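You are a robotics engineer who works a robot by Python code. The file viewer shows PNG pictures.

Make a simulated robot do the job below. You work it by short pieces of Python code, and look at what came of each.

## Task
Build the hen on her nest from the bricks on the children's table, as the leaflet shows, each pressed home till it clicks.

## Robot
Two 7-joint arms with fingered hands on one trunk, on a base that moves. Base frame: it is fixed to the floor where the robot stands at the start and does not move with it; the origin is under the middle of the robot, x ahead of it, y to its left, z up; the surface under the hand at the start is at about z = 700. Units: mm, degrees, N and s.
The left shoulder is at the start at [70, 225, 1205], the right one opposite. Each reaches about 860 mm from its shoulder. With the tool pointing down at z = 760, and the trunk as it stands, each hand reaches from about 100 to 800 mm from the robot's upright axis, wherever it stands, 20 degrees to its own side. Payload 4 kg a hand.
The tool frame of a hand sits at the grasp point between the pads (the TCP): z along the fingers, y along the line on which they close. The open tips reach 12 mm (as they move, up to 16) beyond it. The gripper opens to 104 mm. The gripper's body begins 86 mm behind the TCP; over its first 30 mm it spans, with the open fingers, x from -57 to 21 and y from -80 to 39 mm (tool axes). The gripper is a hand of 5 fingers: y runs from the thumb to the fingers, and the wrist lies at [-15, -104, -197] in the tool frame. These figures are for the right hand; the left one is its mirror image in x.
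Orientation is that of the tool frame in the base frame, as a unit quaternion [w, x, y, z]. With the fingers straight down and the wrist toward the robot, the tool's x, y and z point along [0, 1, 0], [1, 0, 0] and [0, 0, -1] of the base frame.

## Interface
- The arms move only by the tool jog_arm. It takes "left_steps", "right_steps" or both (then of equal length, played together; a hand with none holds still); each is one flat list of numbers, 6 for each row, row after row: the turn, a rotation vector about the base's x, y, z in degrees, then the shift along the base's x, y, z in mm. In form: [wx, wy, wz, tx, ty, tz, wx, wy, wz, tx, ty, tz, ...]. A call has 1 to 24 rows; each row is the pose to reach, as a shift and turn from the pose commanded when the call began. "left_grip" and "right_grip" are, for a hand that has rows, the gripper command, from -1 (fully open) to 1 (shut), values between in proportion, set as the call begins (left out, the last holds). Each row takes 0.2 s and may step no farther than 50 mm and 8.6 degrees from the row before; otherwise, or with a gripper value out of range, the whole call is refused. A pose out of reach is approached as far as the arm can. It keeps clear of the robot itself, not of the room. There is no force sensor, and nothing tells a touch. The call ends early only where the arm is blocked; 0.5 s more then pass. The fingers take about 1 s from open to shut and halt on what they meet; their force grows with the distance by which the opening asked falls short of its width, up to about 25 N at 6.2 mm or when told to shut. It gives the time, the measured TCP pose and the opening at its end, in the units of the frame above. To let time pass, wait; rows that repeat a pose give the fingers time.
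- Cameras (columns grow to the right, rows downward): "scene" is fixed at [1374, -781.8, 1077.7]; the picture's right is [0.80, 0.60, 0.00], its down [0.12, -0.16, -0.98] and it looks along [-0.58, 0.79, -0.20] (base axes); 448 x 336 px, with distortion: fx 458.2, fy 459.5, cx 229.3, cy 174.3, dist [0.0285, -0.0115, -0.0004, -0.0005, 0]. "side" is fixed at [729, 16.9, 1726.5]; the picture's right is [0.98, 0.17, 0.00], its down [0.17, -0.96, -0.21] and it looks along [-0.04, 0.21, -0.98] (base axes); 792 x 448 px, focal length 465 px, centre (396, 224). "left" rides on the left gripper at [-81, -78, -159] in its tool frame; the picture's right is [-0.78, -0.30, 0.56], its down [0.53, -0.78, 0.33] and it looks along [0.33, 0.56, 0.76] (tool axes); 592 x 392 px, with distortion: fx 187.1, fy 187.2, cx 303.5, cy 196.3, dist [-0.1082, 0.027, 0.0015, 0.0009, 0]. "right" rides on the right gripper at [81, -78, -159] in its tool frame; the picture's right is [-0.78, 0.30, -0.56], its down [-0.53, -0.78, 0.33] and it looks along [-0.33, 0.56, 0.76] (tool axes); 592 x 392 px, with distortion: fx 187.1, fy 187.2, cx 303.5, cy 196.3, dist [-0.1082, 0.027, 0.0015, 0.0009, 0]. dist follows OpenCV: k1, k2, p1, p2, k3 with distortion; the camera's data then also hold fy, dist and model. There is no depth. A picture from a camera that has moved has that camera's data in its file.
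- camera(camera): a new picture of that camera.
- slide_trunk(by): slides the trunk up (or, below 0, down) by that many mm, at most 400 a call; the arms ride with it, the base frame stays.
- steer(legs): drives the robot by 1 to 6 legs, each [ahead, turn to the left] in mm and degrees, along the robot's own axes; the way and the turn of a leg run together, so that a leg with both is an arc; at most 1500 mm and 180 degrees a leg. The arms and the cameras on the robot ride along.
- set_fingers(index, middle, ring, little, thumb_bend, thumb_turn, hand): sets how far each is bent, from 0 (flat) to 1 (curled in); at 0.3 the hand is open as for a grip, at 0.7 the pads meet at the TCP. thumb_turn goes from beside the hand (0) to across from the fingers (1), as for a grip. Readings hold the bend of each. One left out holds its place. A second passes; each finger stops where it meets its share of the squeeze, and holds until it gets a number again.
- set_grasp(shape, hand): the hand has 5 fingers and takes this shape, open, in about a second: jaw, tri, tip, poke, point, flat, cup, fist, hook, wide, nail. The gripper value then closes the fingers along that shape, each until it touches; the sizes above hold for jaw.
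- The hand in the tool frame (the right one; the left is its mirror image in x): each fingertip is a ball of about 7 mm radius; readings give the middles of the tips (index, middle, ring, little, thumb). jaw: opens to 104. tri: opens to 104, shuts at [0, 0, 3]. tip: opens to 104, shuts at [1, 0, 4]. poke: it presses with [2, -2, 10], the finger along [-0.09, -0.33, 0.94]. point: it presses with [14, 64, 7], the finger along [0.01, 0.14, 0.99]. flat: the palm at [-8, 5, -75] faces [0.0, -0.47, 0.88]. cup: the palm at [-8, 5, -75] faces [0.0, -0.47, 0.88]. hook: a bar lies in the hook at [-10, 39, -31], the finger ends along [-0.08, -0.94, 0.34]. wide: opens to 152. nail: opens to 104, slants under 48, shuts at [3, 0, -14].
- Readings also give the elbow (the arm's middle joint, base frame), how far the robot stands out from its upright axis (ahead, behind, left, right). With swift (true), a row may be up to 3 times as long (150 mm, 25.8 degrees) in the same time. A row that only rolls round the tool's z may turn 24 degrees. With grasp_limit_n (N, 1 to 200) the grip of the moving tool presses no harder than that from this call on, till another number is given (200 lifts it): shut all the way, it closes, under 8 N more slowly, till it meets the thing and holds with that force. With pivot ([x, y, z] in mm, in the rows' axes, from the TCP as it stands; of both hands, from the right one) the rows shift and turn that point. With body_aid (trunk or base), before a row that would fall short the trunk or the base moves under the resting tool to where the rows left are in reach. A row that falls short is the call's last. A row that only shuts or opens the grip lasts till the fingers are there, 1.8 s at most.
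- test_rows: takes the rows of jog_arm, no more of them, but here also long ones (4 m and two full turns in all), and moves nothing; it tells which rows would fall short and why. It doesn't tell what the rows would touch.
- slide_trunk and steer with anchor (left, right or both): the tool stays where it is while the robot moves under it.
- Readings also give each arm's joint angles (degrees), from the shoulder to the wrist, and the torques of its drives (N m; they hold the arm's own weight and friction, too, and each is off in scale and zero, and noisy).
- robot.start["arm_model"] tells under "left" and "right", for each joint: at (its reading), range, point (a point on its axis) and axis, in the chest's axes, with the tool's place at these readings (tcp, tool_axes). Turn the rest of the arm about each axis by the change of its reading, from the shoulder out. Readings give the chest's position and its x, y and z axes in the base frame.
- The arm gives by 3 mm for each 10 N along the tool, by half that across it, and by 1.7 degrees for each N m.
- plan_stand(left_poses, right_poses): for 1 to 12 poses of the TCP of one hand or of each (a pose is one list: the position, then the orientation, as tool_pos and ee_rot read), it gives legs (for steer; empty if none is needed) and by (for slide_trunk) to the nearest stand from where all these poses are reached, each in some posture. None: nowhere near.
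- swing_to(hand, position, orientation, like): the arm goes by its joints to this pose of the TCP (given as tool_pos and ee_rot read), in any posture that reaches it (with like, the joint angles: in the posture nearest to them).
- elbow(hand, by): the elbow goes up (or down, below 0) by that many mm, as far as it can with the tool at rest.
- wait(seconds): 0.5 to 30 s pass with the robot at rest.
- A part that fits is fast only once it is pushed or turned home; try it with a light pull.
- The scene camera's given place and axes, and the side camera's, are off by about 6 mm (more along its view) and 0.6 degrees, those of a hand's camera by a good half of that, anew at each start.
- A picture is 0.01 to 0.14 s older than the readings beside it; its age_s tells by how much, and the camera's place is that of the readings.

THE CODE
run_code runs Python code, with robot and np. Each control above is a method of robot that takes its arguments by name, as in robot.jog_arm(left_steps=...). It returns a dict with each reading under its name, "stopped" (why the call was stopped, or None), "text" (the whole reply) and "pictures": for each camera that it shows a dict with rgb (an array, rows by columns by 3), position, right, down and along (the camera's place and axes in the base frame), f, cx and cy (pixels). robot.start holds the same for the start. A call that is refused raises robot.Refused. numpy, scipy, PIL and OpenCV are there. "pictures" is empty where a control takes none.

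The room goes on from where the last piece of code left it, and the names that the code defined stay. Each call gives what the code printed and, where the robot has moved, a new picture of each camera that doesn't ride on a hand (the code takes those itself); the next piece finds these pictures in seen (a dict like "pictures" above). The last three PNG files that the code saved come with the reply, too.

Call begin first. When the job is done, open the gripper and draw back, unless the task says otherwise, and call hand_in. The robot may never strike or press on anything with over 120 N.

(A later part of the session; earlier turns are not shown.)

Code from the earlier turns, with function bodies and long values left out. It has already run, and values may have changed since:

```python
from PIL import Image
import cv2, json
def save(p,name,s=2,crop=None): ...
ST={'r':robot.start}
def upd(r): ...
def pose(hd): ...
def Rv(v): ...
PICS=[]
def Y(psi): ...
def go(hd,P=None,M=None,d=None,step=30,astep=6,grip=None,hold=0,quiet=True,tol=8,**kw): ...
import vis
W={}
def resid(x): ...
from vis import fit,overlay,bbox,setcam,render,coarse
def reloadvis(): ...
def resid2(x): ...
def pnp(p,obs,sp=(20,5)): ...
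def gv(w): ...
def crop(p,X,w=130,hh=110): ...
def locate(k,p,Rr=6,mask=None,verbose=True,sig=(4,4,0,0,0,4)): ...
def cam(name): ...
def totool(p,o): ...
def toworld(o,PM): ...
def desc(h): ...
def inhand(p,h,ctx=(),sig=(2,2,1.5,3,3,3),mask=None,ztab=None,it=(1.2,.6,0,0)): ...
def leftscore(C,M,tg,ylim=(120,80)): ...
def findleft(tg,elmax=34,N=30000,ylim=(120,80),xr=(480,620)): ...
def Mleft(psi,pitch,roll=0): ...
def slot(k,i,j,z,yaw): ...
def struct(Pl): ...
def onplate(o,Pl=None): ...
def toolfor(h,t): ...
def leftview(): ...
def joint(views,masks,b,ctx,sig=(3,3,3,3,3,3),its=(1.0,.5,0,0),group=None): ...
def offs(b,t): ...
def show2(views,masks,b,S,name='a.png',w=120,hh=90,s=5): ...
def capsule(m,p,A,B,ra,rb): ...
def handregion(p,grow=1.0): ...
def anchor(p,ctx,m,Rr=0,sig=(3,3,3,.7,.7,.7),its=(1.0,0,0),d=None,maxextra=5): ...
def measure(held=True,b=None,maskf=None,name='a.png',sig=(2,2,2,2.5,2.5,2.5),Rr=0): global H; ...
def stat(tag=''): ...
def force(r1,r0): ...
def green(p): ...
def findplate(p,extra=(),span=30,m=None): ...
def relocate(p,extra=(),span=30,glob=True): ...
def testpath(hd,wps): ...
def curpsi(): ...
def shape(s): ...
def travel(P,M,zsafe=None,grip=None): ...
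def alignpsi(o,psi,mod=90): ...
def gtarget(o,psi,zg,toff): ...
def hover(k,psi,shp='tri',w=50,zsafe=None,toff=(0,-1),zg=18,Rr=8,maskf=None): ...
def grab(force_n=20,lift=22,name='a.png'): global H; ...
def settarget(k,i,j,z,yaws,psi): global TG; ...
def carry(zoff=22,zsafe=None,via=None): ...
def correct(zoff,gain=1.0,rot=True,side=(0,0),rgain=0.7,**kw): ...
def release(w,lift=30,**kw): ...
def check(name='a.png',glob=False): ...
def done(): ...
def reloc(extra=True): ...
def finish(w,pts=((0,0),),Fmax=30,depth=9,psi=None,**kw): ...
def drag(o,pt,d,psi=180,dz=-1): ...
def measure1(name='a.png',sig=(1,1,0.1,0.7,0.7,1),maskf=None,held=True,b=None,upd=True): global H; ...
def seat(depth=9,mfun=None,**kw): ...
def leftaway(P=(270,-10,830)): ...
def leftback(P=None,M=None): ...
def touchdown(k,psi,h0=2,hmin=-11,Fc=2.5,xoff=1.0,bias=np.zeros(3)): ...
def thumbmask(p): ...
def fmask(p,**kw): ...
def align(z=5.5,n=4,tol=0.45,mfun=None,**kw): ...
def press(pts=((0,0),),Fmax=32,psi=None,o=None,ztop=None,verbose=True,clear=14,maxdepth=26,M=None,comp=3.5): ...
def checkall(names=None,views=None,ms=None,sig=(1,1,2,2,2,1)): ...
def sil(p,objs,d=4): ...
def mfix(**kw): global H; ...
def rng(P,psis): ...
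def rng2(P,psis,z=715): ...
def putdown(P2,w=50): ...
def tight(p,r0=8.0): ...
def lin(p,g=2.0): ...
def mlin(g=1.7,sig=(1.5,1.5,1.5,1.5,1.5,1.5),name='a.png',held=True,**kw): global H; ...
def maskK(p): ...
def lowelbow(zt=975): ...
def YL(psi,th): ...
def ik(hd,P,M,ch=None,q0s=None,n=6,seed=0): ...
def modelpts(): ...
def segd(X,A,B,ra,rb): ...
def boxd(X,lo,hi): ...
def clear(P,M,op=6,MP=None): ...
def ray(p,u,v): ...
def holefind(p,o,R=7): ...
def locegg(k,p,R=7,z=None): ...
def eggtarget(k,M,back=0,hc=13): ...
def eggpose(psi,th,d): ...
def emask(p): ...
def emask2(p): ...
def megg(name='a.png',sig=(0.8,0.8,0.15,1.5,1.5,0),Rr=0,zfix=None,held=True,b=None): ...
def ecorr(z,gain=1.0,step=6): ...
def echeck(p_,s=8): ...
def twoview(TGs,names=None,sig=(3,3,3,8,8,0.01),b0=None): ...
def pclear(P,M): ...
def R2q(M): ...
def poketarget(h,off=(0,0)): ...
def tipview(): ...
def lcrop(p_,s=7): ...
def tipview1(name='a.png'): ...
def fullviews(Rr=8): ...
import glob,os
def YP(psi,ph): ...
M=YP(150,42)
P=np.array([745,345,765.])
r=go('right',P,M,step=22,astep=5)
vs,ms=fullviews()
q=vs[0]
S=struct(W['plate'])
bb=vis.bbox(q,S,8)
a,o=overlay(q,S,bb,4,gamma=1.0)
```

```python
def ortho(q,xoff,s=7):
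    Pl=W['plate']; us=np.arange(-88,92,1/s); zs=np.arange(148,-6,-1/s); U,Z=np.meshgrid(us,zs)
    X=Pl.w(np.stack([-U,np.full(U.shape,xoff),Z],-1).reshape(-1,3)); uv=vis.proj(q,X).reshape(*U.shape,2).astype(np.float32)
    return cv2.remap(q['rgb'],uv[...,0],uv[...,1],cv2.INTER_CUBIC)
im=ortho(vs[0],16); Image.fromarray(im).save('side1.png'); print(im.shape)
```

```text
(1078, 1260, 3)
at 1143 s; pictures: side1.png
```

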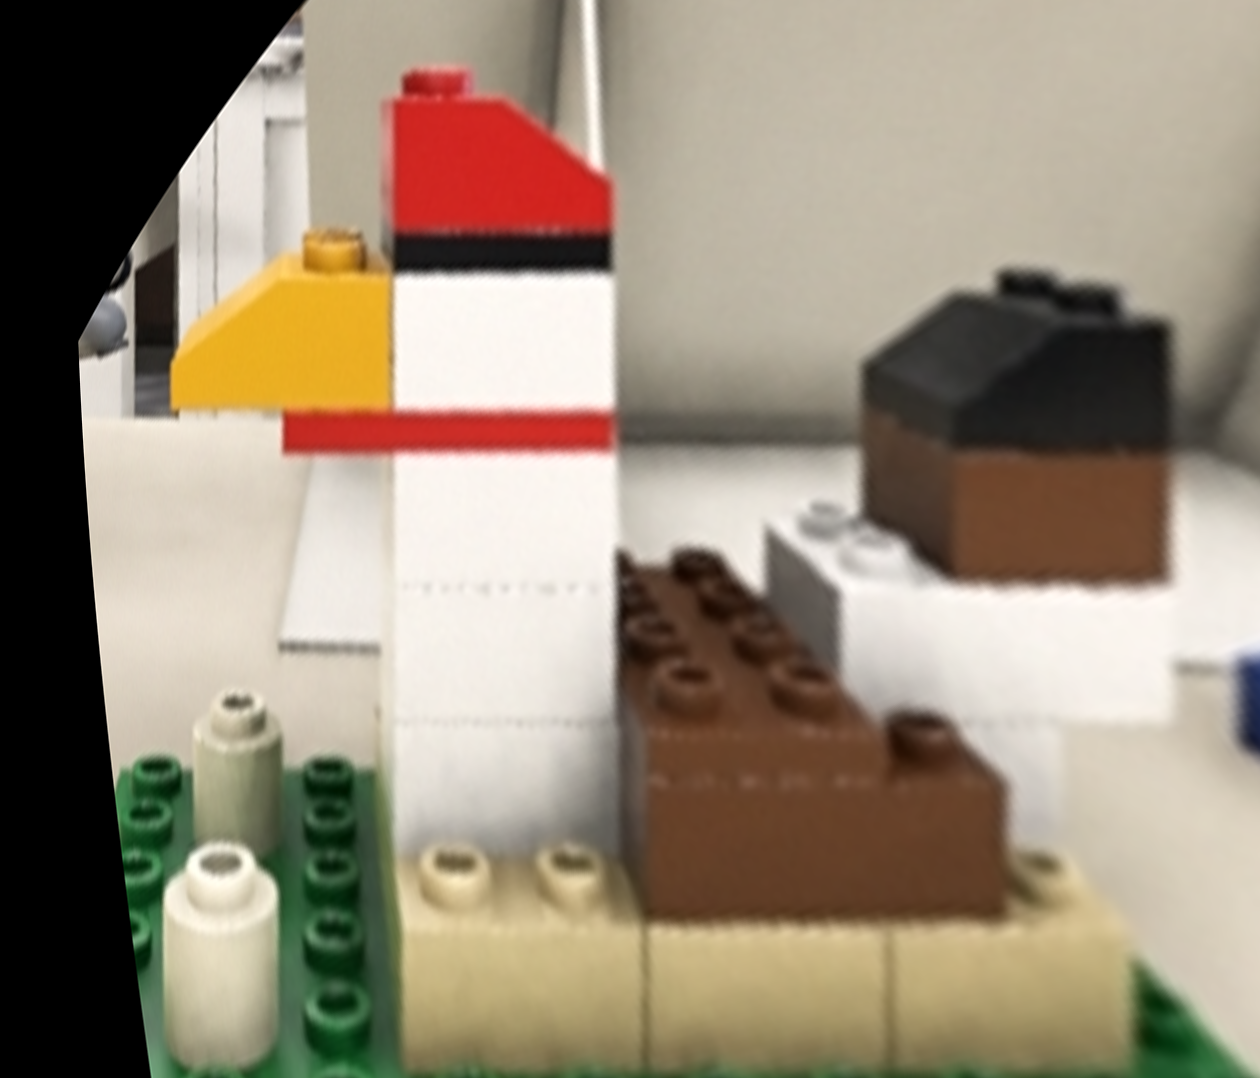

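```python
print(testpath('right',[(np.array([820,300,860.]),YP(140,30)),(np.array([860,200,940.]),YP(130,25))]))
leftaway((200,-40,880))
for P_,M_ in ((np.array([820,300,860.]),YP(140,30)),(np.array([860,200,940.]),YP(130,25))):
    r=go('right',P_,M_,step=25,astep=5); print(r['right_joint angles'],r['right_elbow'])
shape('jaw'); upd(robot.set_grasp(shape='jaw',hand='left')); r=go('right',grip=-1,hold=1); r=go('left',grip=-1,hold=1); upd(robot.wait(seconds=2))
print(ST['r']['right_width'],ST['r']['left_width'],pose('right')[0],pose('left')[0])
p=cam('right'); img=relocate(p,glob=False); save(p,'a.png',2)
s1=cam('side'); s0=robot.start['pictures']['side']
save(np.hstack([s0['rgb'][:430,170:550],s1['rgb'][:430,170:550]]),'b.png',2)
```

```text
['every row is in reach']
[-15.7, 104.4, -46.1, 100.9, 72.6, 42.0, 12.7] [1032.1, 53.9, 1253.3]
[-7.9, 129.2, -72.4, 127.1, 90.1, 56.2, 2.2] [988.9, 28.0, 1383.8]
94.0 100.5 [860.9 197.6 940. ] [200.4 -39.1 881.1]
plate plate P=[639.31 215.7  698.78] yaw=-85.76 tilt=[0. 0.] moved [-1.41  0.55 -0.68] coarse err [-1.41  0.55 -0.68  0.    0.    0.54] rms 10.1
at 1157 s; pictures: scene, side, a.png, b.png
```

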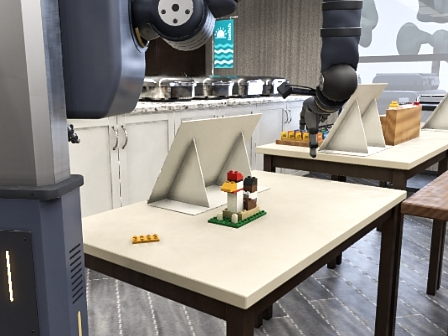

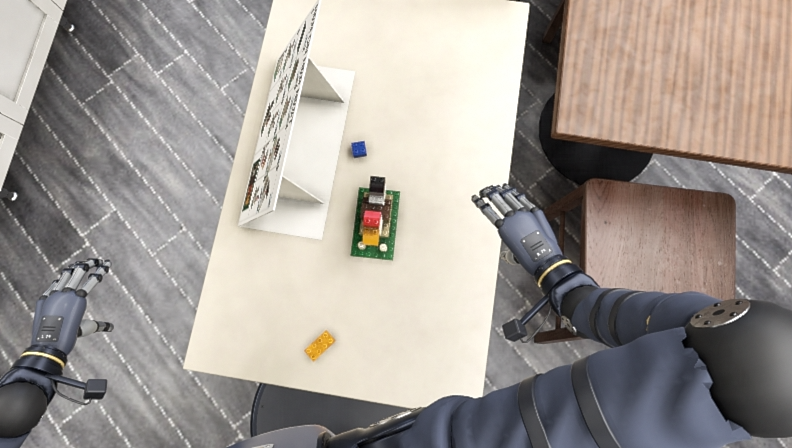

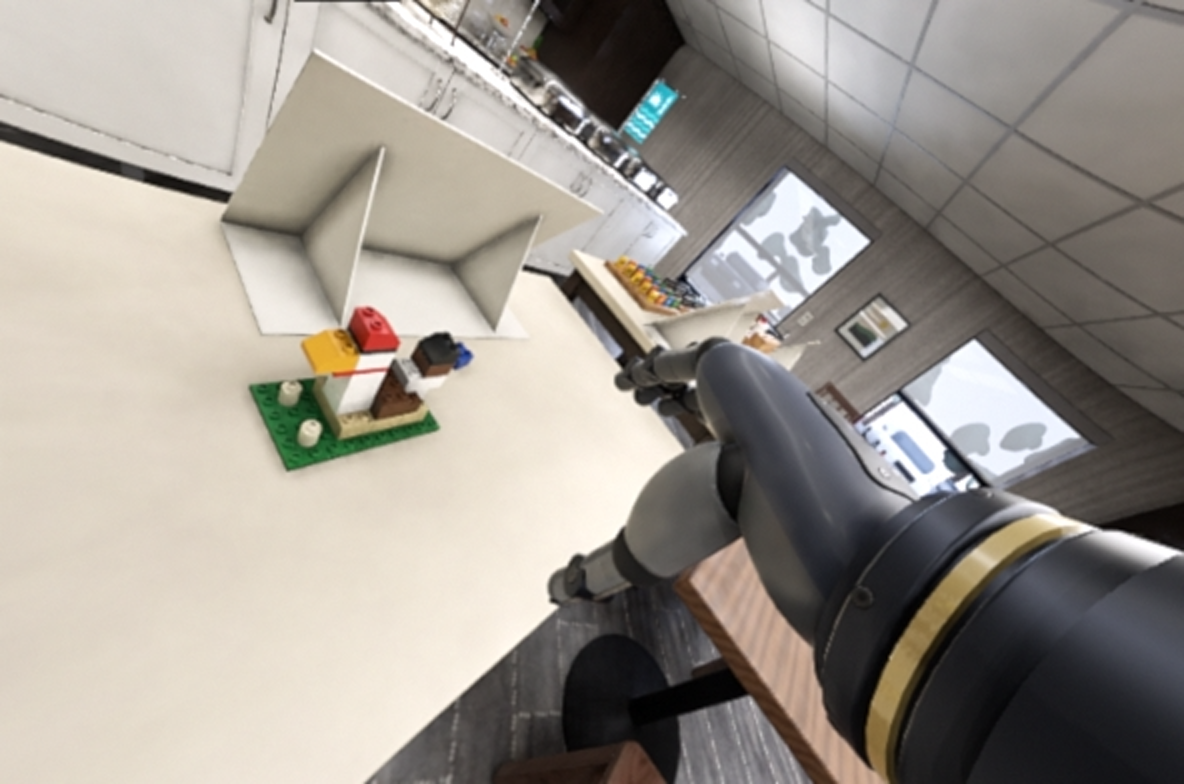

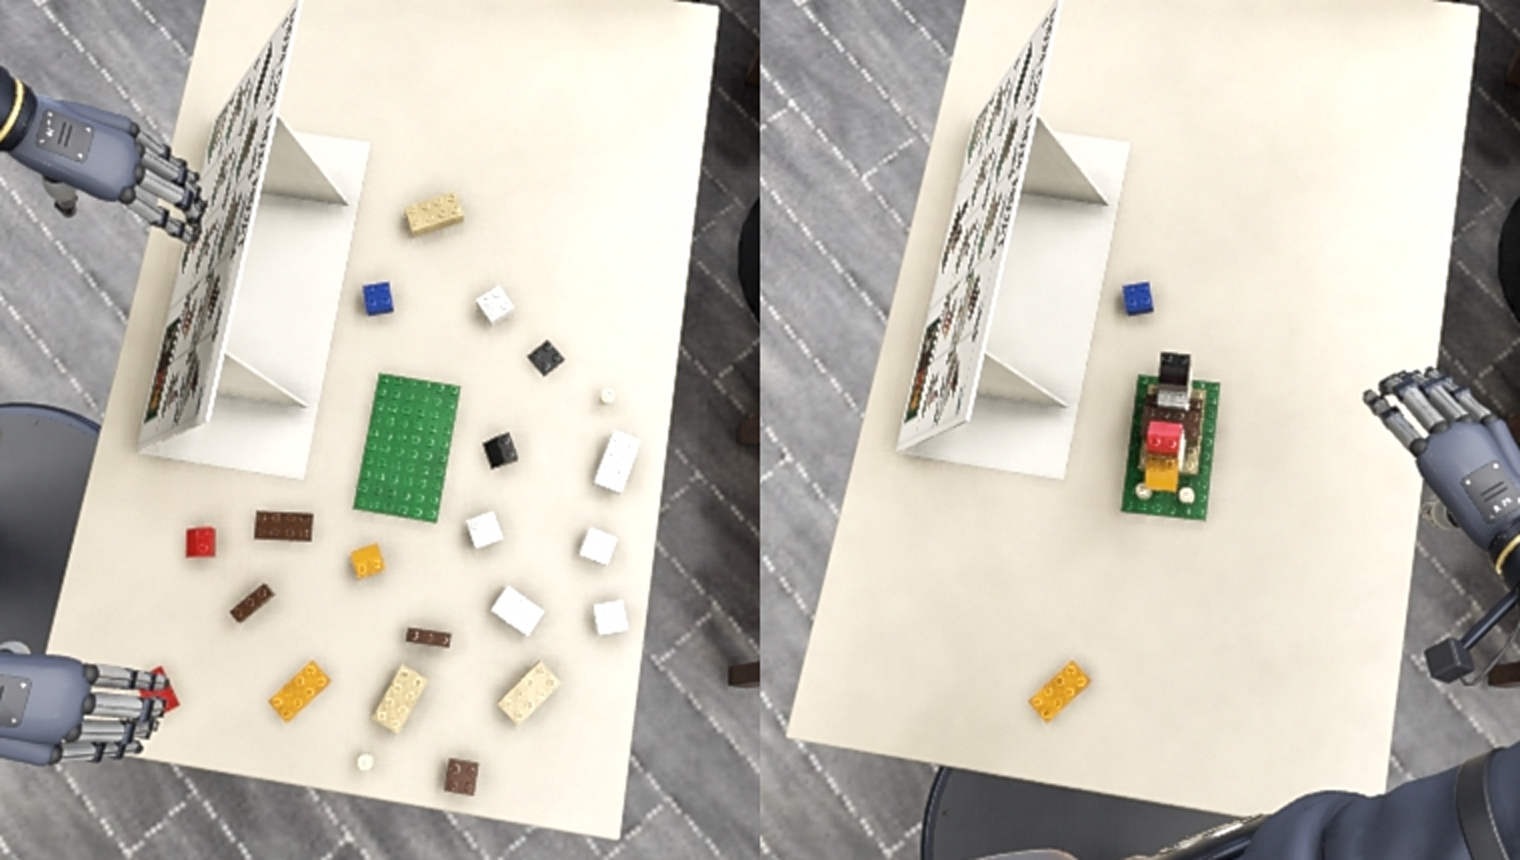

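Request:
hand_in()

```text
Handed in.
```

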